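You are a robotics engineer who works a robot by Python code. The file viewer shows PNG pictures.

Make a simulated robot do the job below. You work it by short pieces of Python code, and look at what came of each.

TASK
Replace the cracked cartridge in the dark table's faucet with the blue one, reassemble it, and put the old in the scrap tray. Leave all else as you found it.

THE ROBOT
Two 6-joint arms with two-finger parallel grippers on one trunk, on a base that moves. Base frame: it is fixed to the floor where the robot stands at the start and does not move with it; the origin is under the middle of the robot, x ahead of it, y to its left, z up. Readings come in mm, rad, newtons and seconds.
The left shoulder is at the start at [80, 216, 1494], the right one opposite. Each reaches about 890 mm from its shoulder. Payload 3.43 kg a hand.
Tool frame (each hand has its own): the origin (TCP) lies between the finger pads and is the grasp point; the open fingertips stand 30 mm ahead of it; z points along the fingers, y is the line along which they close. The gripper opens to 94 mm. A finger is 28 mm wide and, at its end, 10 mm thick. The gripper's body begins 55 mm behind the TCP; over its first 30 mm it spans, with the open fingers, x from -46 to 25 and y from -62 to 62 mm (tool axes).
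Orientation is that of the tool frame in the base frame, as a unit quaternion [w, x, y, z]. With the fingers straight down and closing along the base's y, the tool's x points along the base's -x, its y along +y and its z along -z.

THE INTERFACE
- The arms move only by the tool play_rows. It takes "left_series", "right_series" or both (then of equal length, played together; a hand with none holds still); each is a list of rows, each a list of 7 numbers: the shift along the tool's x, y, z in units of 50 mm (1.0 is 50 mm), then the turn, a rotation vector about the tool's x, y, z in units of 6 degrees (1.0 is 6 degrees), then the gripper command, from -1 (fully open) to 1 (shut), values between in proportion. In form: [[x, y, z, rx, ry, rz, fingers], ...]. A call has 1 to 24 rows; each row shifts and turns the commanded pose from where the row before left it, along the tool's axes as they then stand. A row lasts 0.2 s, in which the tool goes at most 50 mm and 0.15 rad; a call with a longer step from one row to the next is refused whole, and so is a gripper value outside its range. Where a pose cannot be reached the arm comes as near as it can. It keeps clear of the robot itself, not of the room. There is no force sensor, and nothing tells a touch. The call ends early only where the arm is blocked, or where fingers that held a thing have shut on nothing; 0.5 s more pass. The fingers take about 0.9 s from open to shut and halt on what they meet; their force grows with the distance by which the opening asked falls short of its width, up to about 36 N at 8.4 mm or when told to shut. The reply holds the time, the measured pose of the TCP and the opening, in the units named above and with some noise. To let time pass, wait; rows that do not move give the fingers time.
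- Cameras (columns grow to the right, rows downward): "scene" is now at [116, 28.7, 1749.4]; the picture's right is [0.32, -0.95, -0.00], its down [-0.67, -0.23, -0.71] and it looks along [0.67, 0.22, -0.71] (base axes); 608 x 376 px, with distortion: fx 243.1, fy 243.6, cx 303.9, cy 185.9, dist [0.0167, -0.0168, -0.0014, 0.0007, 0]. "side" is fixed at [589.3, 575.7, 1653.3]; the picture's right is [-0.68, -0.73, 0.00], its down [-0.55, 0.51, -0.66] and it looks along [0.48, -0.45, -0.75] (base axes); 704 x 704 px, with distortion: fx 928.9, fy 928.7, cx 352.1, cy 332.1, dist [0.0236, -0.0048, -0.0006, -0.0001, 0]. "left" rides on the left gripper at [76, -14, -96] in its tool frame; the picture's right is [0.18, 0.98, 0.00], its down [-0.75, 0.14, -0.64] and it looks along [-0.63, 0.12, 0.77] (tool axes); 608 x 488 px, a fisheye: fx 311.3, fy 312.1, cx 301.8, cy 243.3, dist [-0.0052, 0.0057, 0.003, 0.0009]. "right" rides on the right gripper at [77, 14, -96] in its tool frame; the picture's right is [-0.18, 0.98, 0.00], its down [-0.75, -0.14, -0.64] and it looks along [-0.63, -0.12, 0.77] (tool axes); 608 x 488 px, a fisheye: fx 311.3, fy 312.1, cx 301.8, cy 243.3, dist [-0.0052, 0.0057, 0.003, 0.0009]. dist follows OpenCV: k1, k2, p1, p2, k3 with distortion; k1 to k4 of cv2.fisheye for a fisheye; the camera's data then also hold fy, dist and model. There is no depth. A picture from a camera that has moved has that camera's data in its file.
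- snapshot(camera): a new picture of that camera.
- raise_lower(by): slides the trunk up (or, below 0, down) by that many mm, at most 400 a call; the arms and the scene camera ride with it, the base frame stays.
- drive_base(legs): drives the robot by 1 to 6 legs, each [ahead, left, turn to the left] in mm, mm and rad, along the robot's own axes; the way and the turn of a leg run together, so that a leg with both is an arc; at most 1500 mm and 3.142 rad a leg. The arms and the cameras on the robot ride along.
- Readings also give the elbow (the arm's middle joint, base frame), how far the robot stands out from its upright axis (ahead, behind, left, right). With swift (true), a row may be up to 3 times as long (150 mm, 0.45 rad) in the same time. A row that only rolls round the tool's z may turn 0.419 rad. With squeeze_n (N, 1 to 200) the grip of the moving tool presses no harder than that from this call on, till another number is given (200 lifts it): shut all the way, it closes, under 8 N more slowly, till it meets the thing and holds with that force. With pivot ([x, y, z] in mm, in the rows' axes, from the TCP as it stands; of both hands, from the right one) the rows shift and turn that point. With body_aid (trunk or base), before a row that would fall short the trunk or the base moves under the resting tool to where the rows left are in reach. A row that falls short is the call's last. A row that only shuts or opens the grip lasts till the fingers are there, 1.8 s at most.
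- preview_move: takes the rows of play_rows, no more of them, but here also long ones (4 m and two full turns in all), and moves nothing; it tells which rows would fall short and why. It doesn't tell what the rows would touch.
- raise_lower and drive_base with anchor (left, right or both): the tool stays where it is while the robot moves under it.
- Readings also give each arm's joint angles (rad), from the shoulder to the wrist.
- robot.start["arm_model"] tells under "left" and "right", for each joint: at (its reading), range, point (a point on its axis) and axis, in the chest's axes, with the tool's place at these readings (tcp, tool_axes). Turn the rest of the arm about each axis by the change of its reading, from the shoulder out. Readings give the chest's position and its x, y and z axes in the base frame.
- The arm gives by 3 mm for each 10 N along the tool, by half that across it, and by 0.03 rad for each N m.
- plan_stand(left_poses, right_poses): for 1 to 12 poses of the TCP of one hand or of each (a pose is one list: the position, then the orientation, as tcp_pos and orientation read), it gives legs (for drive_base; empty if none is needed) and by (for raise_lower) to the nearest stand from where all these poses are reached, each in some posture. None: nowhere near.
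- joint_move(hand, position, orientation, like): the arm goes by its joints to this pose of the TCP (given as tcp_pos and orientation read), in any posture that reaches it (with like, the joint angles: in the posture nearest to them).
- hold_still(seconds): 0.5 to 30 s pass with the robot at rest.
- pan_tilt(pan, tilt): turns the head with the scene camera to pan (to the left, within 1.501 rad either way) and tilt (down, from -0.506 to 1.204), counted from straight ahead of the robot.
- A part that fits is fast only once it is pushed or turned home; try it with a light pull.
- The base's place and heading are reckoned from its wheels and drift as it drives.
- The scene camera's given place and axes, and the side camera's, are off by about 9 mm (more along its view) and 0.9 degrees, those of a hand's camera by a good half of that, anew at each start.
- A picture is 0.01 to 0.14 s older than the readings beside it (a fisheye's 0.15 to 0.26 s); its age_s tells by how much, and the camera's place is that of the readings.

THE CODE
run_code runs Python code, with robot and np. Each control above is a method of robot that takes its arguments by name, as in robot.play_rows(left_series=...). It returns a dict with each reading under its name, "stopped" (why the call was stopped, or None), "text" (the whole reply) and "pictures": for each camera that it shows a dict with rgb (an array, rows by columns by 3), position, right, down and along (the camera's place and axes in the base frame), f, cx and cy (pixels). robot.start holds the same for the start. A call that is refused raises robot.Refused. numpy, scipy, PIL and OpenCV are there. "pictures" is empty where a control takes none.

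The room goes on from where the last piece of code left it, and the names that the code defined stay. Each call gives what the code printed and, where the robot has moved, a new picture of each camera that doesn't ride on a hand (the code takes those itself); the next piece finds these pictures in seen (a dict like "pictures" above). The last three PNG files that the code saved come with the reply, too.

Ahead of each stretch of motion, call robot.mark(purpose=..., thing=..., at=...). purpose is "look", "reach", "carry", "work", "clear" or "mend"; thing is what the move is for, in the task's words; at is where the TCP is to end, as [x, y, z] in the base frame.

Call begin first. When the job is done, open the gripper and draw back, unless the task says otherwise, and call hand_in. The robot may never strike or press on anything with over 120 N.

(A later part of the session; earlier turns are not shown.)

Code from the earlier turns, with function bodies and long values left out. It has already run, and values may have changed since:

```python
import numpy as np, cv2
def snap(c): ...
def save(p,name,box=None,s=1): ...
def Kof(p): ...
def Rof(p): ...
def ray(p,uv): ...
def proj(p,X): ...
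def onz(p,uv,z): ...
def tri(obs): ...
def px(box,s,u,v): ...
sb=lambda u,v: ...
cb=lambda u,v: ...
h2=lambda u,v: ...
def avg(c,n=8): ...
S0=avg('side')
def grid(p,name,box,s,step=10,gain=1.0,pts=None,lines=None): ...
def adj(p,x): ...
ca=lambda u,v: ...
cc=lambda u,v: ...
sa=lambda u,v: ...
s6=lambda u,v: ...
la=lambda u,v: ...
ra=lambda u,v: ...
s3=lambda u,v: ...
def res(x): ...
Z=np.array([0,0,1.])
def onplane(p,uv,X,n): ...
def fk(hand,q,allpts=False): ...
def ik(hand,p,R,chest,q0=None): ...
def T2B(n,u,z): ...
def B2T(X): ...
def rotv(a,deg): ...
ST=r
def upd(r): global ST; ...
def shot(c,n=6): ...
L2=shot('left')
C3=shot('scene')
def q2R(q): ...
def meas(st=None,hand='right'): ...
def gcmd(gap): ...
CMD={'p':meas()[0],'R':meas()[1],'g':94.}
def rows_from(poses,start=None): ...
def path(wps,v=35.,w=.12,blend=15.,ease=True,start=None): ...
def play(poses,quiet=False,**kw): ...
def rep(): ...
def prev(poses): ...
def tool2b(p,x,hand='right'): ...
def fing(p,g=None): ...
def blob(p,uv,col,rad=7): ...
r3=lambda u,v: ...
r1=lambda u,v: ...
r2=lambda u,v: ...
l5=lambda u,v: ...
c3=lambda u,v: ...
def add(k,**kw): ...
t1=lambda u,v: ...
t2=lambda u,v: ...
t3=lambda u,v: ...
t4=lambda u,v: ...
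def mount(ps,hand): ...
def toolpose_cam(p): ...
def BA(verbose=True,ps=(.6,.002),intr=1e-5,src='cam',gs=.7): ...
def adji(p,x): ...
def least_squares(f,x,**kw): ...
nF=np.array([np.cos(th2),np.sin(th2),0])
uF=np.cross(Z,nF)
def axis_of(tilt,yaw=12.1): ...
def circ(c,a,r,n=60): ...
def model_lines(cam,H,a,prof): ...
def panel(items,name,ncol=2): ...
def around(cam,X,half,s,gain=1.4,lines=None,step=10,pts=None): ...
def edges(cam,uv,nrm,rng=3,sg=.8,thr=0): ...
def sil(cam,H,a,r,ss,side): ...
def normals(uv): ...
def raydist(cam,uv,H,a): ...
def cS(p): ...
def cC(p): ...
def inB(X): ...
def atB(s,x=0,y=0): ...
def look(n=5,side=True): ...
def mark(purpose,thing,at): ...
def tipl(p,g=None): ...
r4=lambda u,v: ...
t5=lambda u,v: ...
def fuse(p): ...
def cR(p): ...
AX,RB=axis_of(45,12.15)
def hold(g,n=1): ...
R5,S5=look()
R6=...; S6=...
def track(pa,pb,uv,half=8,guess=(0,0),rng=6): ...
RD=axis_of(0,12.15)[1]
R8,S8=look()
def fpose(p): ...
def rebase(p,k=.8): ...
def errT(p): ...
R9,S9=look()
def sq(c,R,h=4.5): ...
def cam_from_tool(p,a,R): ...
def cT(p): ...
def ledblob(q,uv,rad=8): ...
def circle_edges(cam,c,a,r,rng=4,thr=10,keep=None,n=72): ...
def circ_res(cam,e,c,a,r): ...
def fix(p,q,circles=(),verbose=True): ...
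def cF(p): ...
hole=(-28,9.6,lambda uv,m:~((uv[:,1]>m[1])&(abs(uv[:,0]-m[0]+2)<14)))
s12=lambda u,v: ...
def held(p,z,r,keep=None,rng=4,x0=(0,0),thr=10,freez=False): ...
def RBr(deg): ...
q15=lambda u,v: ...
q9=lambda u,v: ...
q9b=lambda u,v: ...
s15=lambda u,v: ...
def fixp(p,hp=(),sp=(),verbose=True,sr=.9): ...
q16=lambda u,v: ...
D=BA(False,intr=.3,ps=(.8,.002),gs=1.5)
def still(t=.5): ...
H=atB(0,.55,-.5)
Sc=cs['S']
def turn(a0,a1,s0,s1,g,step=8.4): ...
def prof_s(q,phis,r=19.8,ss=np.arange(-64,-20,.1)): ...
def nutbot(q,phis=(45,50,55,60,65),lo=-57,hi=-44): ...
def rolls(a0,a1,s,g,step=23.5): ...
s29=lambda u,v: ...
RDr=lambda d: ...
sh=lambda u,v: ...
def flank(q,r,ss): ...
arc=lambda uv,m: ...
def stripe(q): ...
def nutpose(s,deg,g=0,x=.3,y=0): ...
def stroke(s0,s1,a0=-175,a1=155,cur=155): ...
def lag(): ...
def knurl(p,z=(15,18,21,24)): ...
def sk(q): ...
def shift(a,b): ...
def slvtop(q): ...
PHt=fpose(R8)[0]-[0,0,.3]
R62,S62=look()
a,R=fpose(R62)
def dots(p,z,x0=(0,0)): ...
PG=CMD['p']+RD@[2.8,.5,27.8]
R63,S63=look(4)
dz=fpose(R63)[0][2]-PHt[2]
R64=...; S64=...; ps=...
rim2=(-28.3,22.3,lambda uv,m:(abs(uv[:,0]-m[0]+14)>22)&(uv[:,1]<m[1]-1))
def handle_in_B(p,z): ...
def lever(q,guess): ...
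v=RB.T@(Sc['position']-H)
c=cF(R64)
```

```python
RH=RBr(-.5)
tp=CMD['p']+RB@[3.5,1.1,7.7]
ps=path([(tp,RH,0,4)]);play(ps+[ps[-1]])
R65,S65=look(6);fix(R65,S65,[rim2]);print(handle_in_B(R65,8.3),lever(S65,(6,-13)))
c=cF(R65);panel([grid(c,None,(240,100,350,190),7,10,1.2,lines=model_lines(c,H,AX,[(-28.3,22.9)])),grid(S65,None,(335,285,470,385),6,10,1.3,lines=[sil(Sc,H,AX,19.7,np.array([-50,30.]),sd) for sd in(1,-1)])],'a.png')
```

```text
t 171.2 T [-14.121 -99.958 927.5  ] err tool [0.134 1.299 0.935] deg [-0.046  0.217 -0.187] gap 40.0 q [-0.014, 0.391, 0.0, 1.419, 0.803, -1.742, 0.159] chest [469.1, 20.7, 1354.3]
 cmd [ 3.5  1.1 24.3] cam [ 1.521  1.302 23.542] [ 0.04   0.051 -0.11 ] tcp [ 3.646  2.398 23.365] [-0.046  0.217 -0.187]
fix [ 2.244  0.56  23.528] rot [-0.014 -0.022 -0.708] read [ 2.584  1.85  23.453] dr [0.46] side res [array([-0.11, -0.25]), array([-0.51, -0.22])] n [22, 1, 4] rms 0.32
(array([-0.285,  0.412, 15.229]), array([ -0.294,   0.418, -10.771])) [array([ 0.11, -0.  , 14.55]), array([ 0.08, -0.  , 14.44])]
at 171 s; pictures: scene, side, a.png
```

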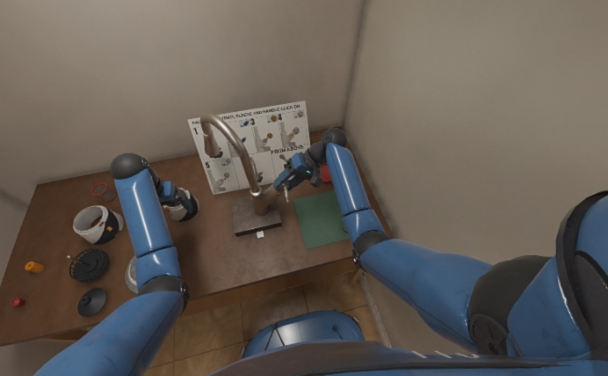

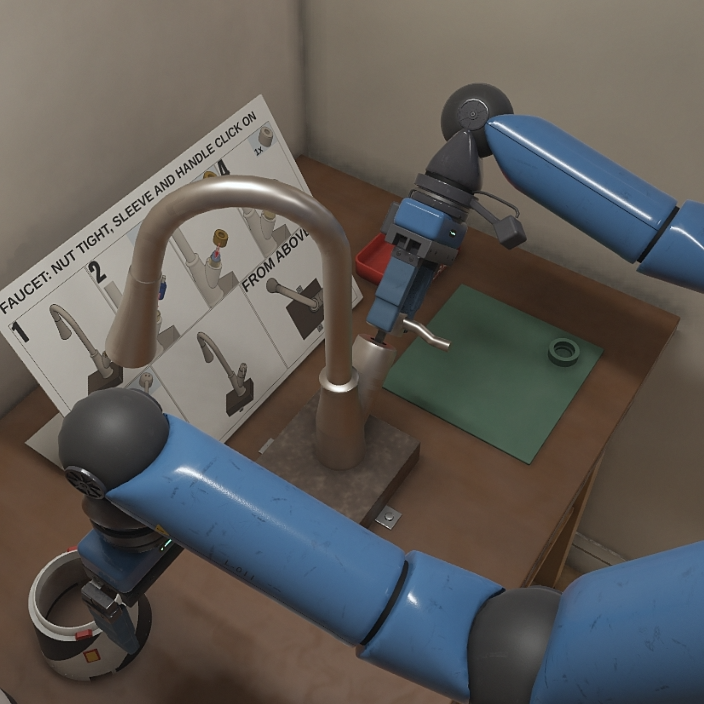

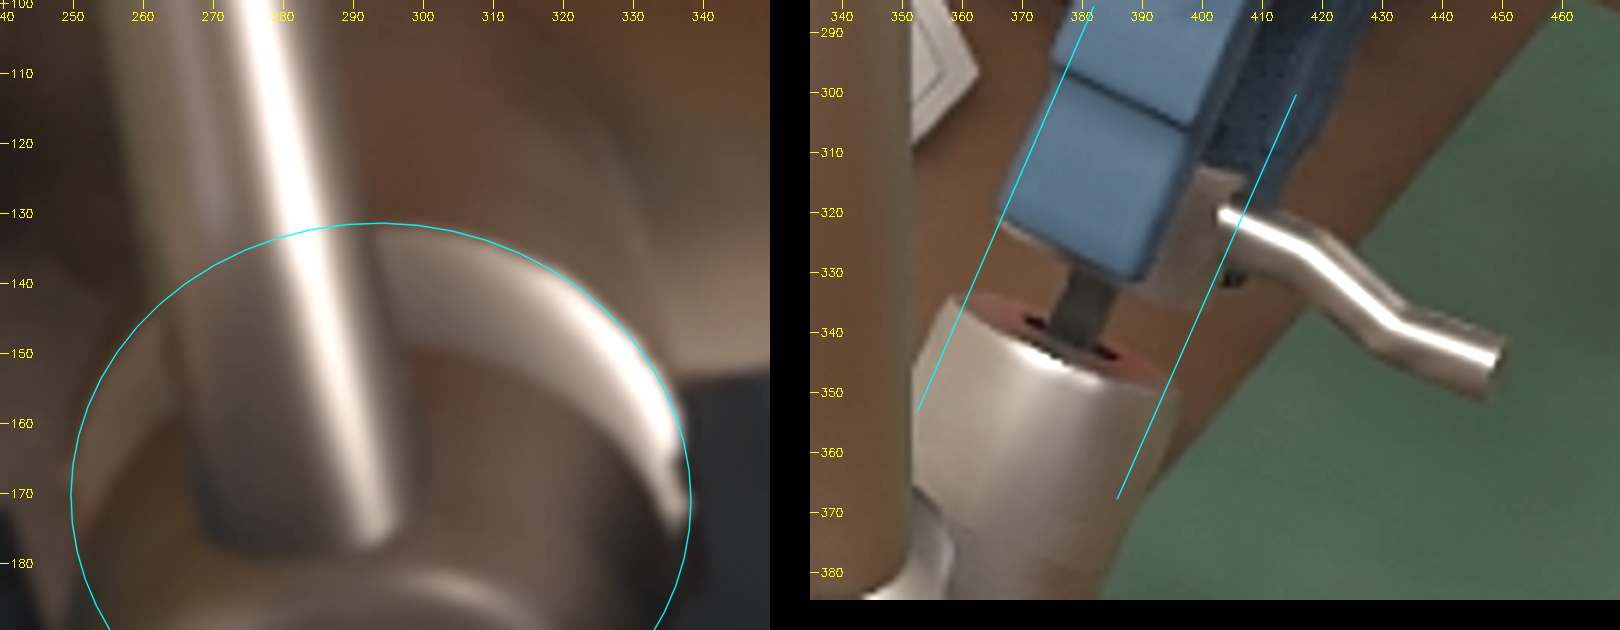

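```python
p0=CMD['p']+RB@[-.1,-.1,0]
mark('work','faucet handle',p0-14.5*AX)
play([(p0-d*AX,RH,0) for d in(2,5,8)])
R66,S66=look(4);lv=lever(S66,(2,-6));print(lv,track(R65,R66,(292,222),20))
if lv[0][2]<9:
    play([(p0-d*AX,RH,0) for d in(11,15,18,20.5,20.5)])
    R67,S67=look(5);print(lever(S67,(0,0)),track(R65,R67,(292,222),20))
else: R67,S67=R66,S66
panel([grid(q,None,(335,285,470,385),6,10,1.3) for q in(S5,S67)],'b.png',2)
```

```text
t 172.2 T [-12.619 -95.779 919.9  ] err tool [-1.258 -1.035  1.261] deg [-0.144  0.056 -0.13 ] gap 40.0 q [-0.023, 0.387, 0.0, 1.405, 0.799, -1.723, 0.152] chest [470.5, 20.8, 1353.1]
 cmd [ 3.4  1.  16.3] cam [ 1.751  0.362 16.239] [-0.006  0.027 -0.113] tcp [ 2.133 -0.024 15.039] [-0.144  0.056 -0.13 ]
[array([0.32, 0.  , 7.7 ]), array([ 0.13, -0.  ,  7.71])] (array([0., 0.]), 0.9991031289100647)
t 173.2 T [-13.411 -89.885 916.3  ] err tool [-0.496  0.595 -4.525] deg [-0.132 -0.049 -0.173] gap 40.0 q [-0.037, 0.387, 0.0, 1.389, 0.794, -1.7, 0.148] chest [470.6, 17.8, 1353.3]
 cmd [3.4 1.  3.8] cam [ 2.69  -0.275  8.671] [-0.011 -0.109 -0.178] tcp [2.91  1.599 8.325] [-0.132 -0.049 -0.173]
[array([0., 0., 0.]), array([0., 0., 0.])] (array([0., 0.]), 0.9988295435905457)
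at 173 s; pictures: scene, side, b.png
```

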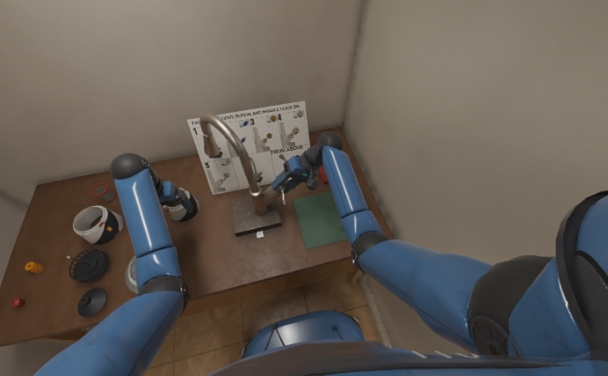

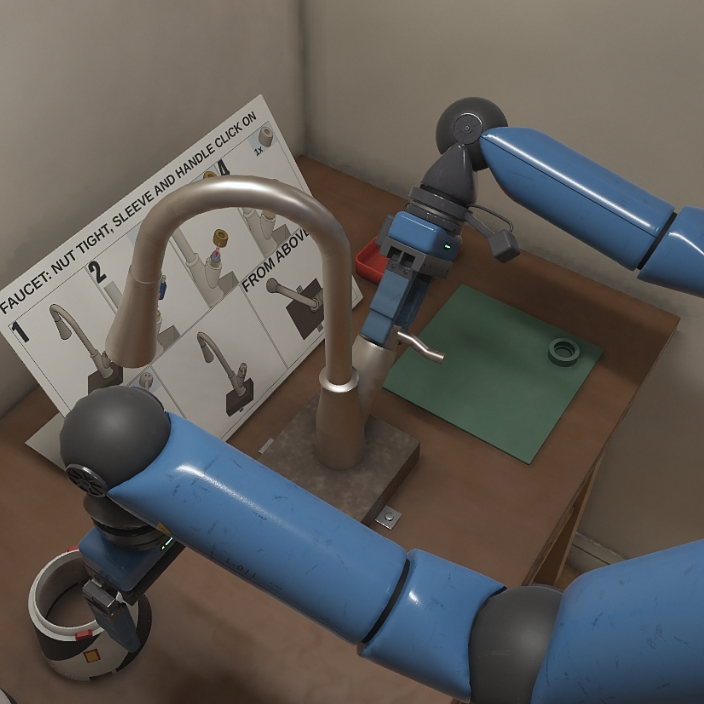

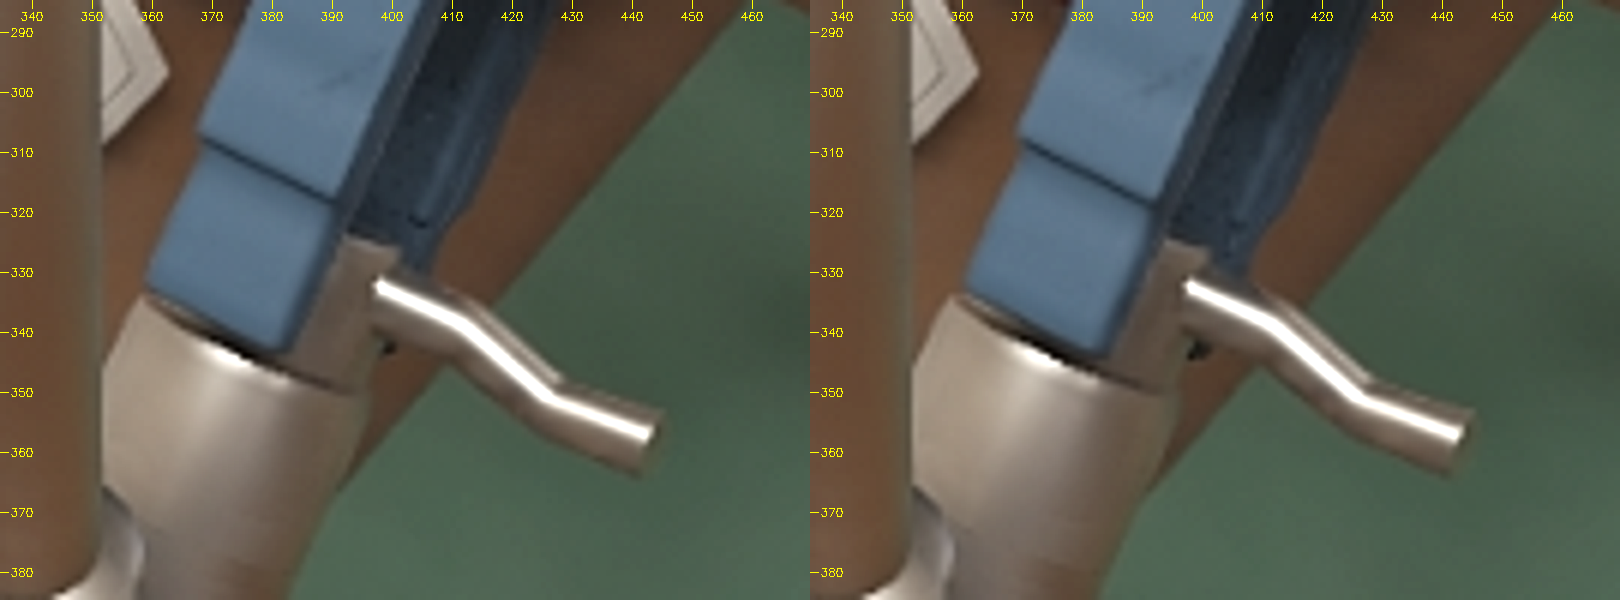

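```python
play([(p0-d*AX,RH,0) for d in(16,12.8,12.8)])
R68,S68=look(5);lv=lever(S68,(0,0));print(lv);fix(R68,S68)
if abs(lv[0][2])<.4:
    mark('clear','faucet handle',atB(85))
    play([(CMD['p'],RH,58)]*2)
    R69,S69=look(4);fix(R69,S69);print(lever(S69,(0,0)))
```

```text
t 173.9 T [-13.314 -89.906 916.3  ] err tool [-0.593  0.579  3.16 ] deg [-0.144  0.056 -0.13 ] gap 40.0 q [-0.031, 0.384, 0.0, 1.398, 0.796, -1.705, 0.15] chest [470.6, 20.9, 1353.6]
 cmd [ 3.4  1.  11.5] cam [ 2.641 -0.257  8.737] [ 0.027 -0.024 -0.158] tcp [2.812 1.585 8.34 ] [-0.144  0.056 -0.13 ]
[array([0., 0., 0.]), array([0., 0., 0.])]
fix [2.332 0.466 8.773] rot [-0.072 -0.051 -0.659] read [2.726 0.664 8.538] dr [] side res [array([-0.26, -0.22]), array([0.12, 0.21])] n [1, 4] rms 0.35
t 175.1 T [-12.624 -92.915 918.   ] err tool [-1.267 -0.353 -0.171] deg [-0.148  0.013 -0.025] gap 58.2 q [-0.031, 0.386, 0.0, 1.401, 0.796, -1.709, 0.155] chest [471.0, 20.6, 1354.6]
 cmd [ 3.4  1.  11.5] cam [ 3.078  1.571 12.081] [-0.038 -0.034 -0.138] tcp [ 2.13   0.658 11.671] [-0.148  0.013 -0.025]
fix [ 2.719  0.699 10.95 ] rot [-0.106 -0.045 -0.594] read [ 2.604  1.114 11.876] dr [] side res [array([ 0.06, -0.3 ]), array([-0.09,  0.09])] n [0, 4] rms 0.22
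[array([0., 0., 0.]), array([0., 0., 0.])]
at 175 s; pictures: scene, side
```

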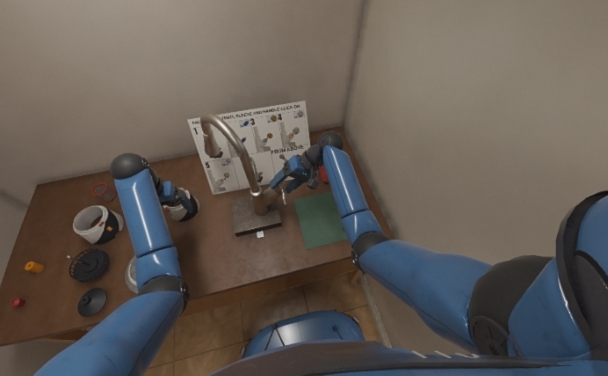

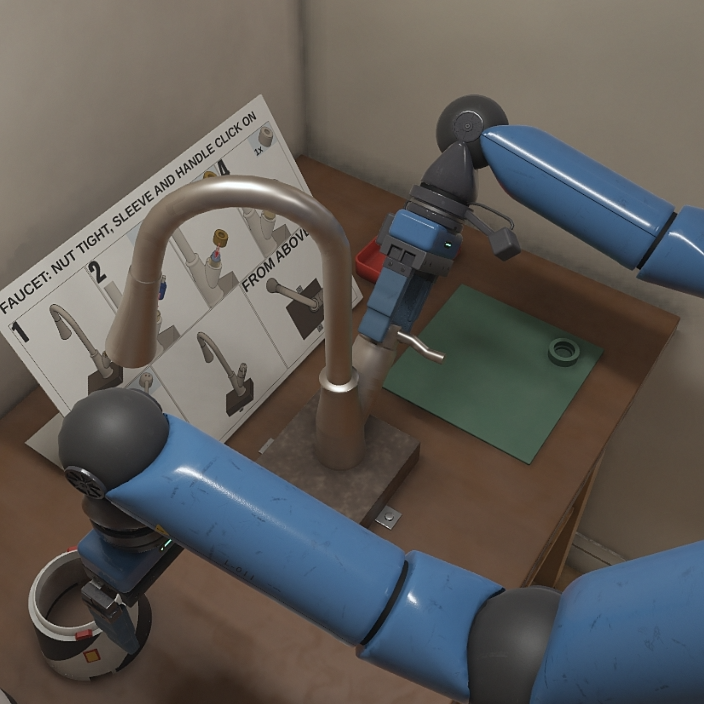

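```python
PE=T2B(-45,-235,935)
ps=path([(atB(60,2,.5),RB,66,22),(PE,rotv(nF,22)@rotv(uF,-8)@RD,94)]);prev(ps)
mark('clear','faucet handle',PE)
play(ps)
S70=shot('side');C70=shot('scene');L70=shot('left')
print('handle',track(S0,S70,(385,330),14),'lever',track(S0,S70,(436,355),9),'mat',track(S0,S70,(529,458),8),'tray',track(S0,S70,(362,264),8),'card',track(S0,S70,(255,112),14),'left things',track(L2,L70,(316,230),50),track(L2,L70,(460,80),50))
panel([grid(q,None,(320,190,620,480),3,0,1.3) for q in(S0,S70)],'a.png',2)
panel([grid(q,None,(0,80,420,350),2.2,0,1.3) for q in(C3,C70)],'b.png',2)
```

```text
every row is in reach
t 177.0 T [ -44.707 -234.233  934.4  ] err tool [-0.175  0.486  0.876] deg [-0.199  0.167 -0.259] gap 94.0 q [0.138, 0.276, 0.0, 1.756, 0.428, -1.915, 0.037] chest [470.6, 20.6, 1354.6]
handle (array([-0.25, -0.25]), 0.9869703650474548) lever (array([0., 0.]), 0.9969267249107361) mat (array([0.  , 0.25]), 0.9886748790740967) tray (array([0.  , 0.25]), 0.9793775081634521) card (array([0., 0.]), 0.9985511302947998) left things (array([0.5 , 0.75]), 0.9955432415008545) (array([0.5 , 0.75]), 0.9958247542381287)
at 177 s; pictures: scene, side, a.png, b.png
```

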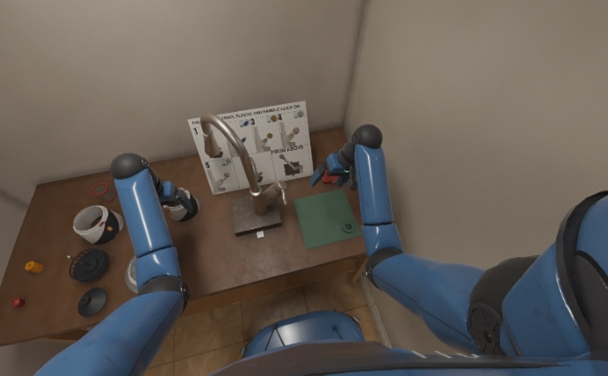

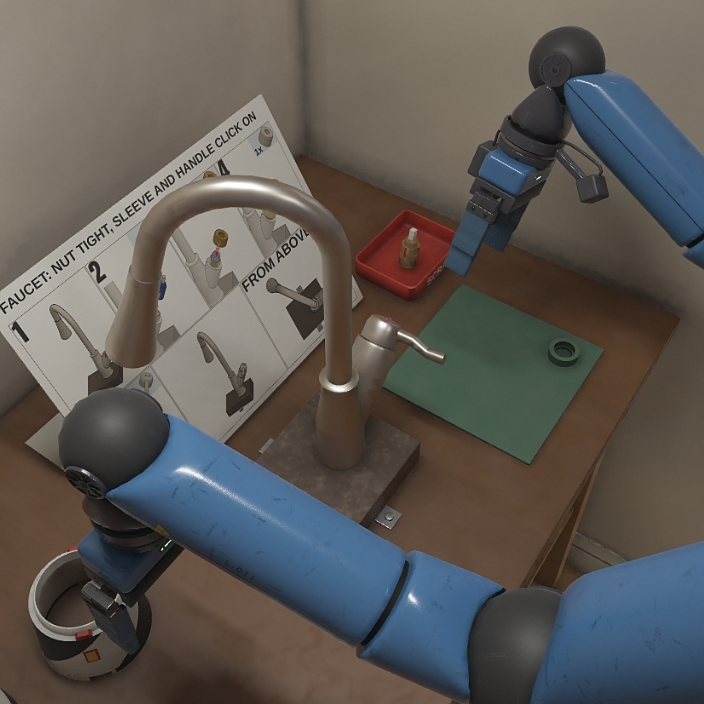

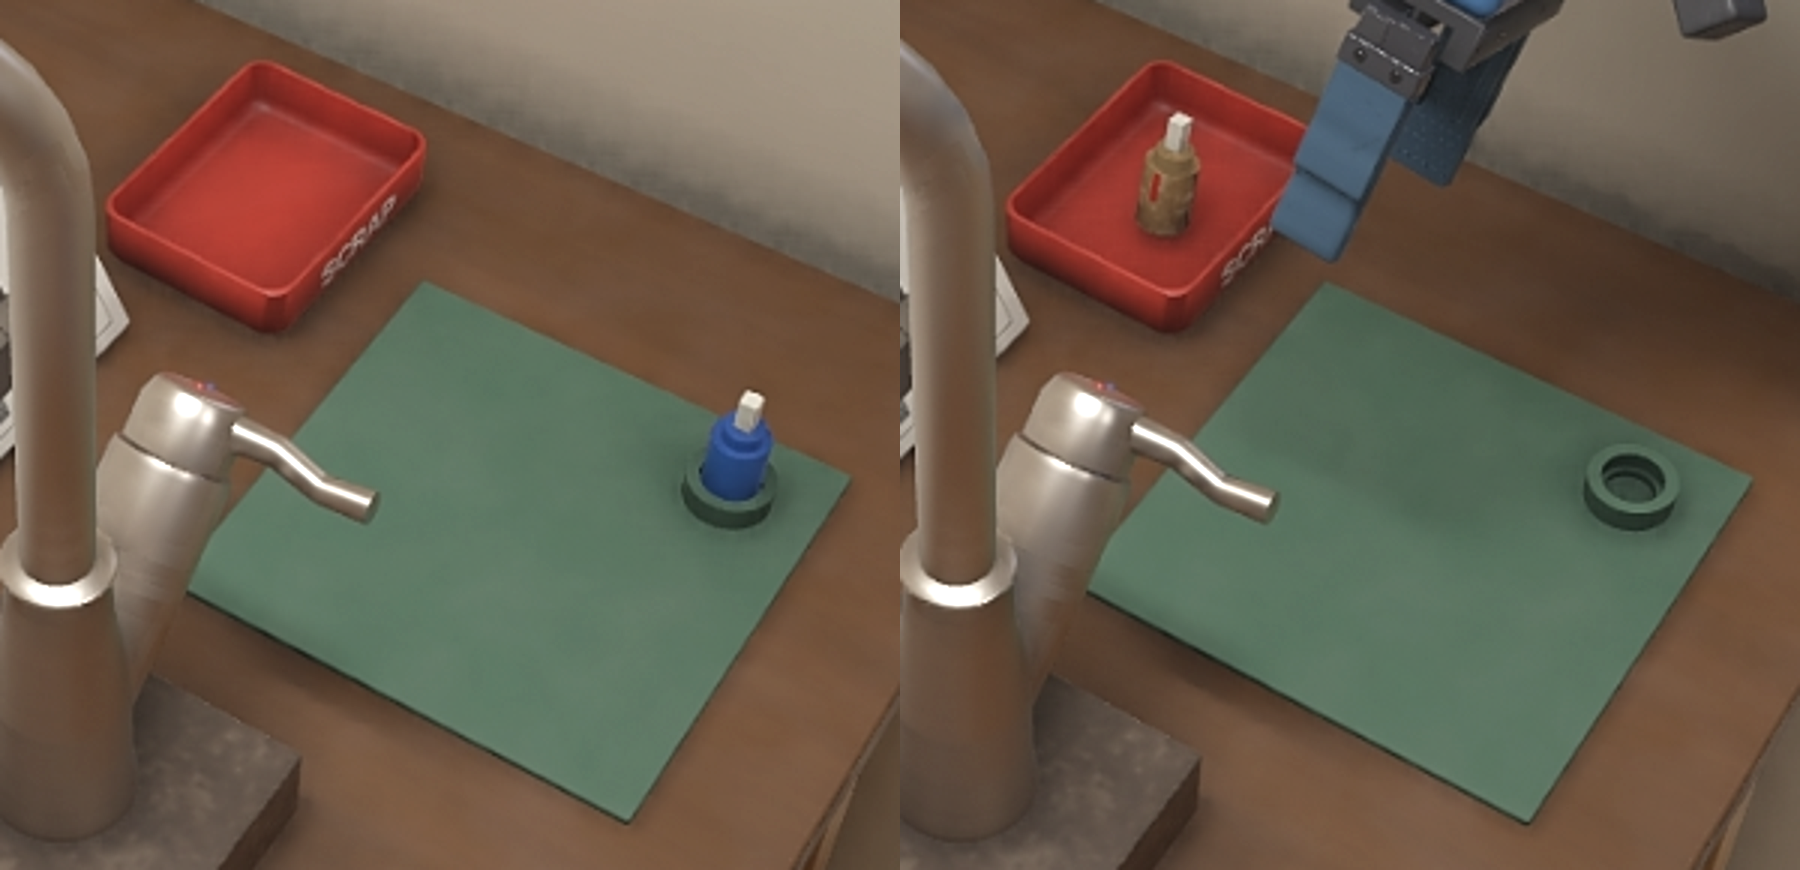

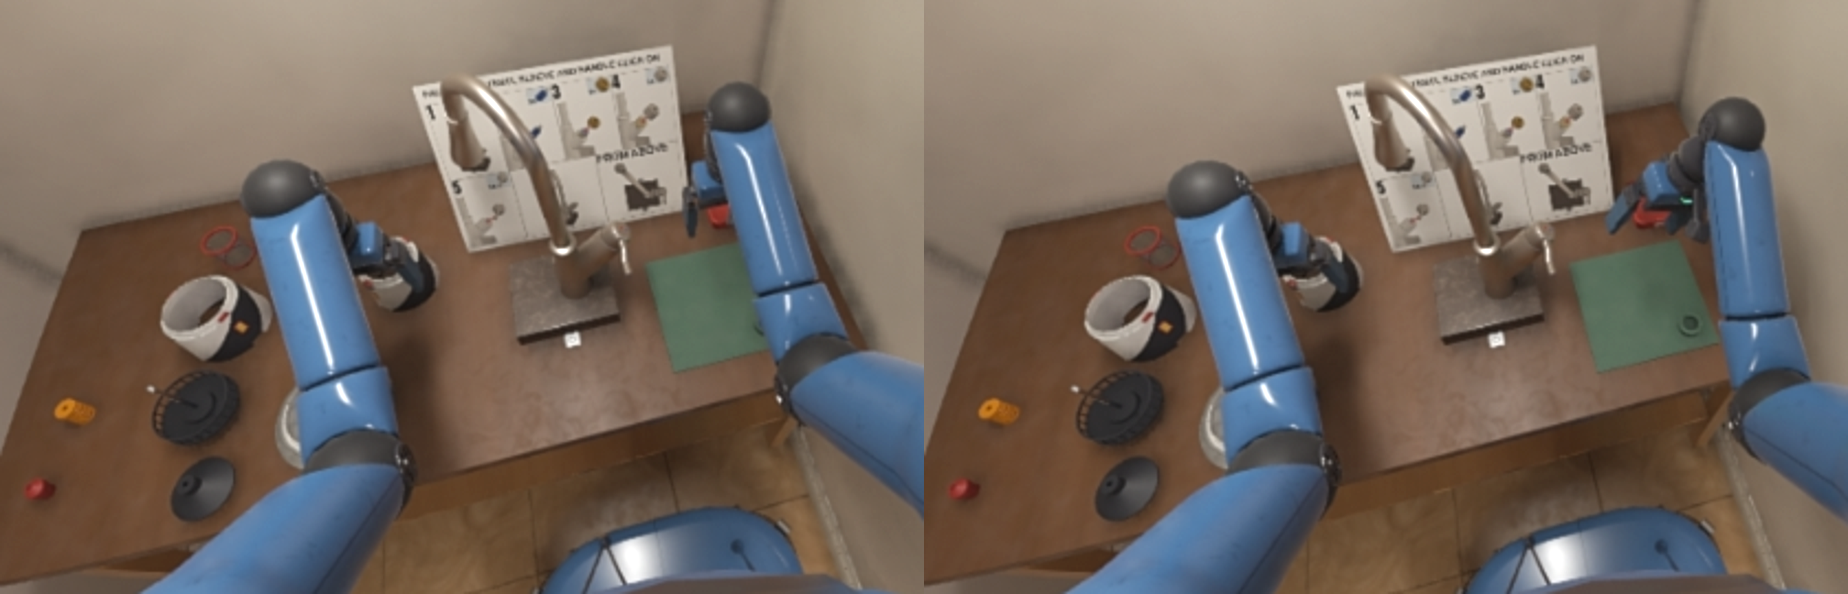

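Request:
hand_in()

```text
Handed in.
```

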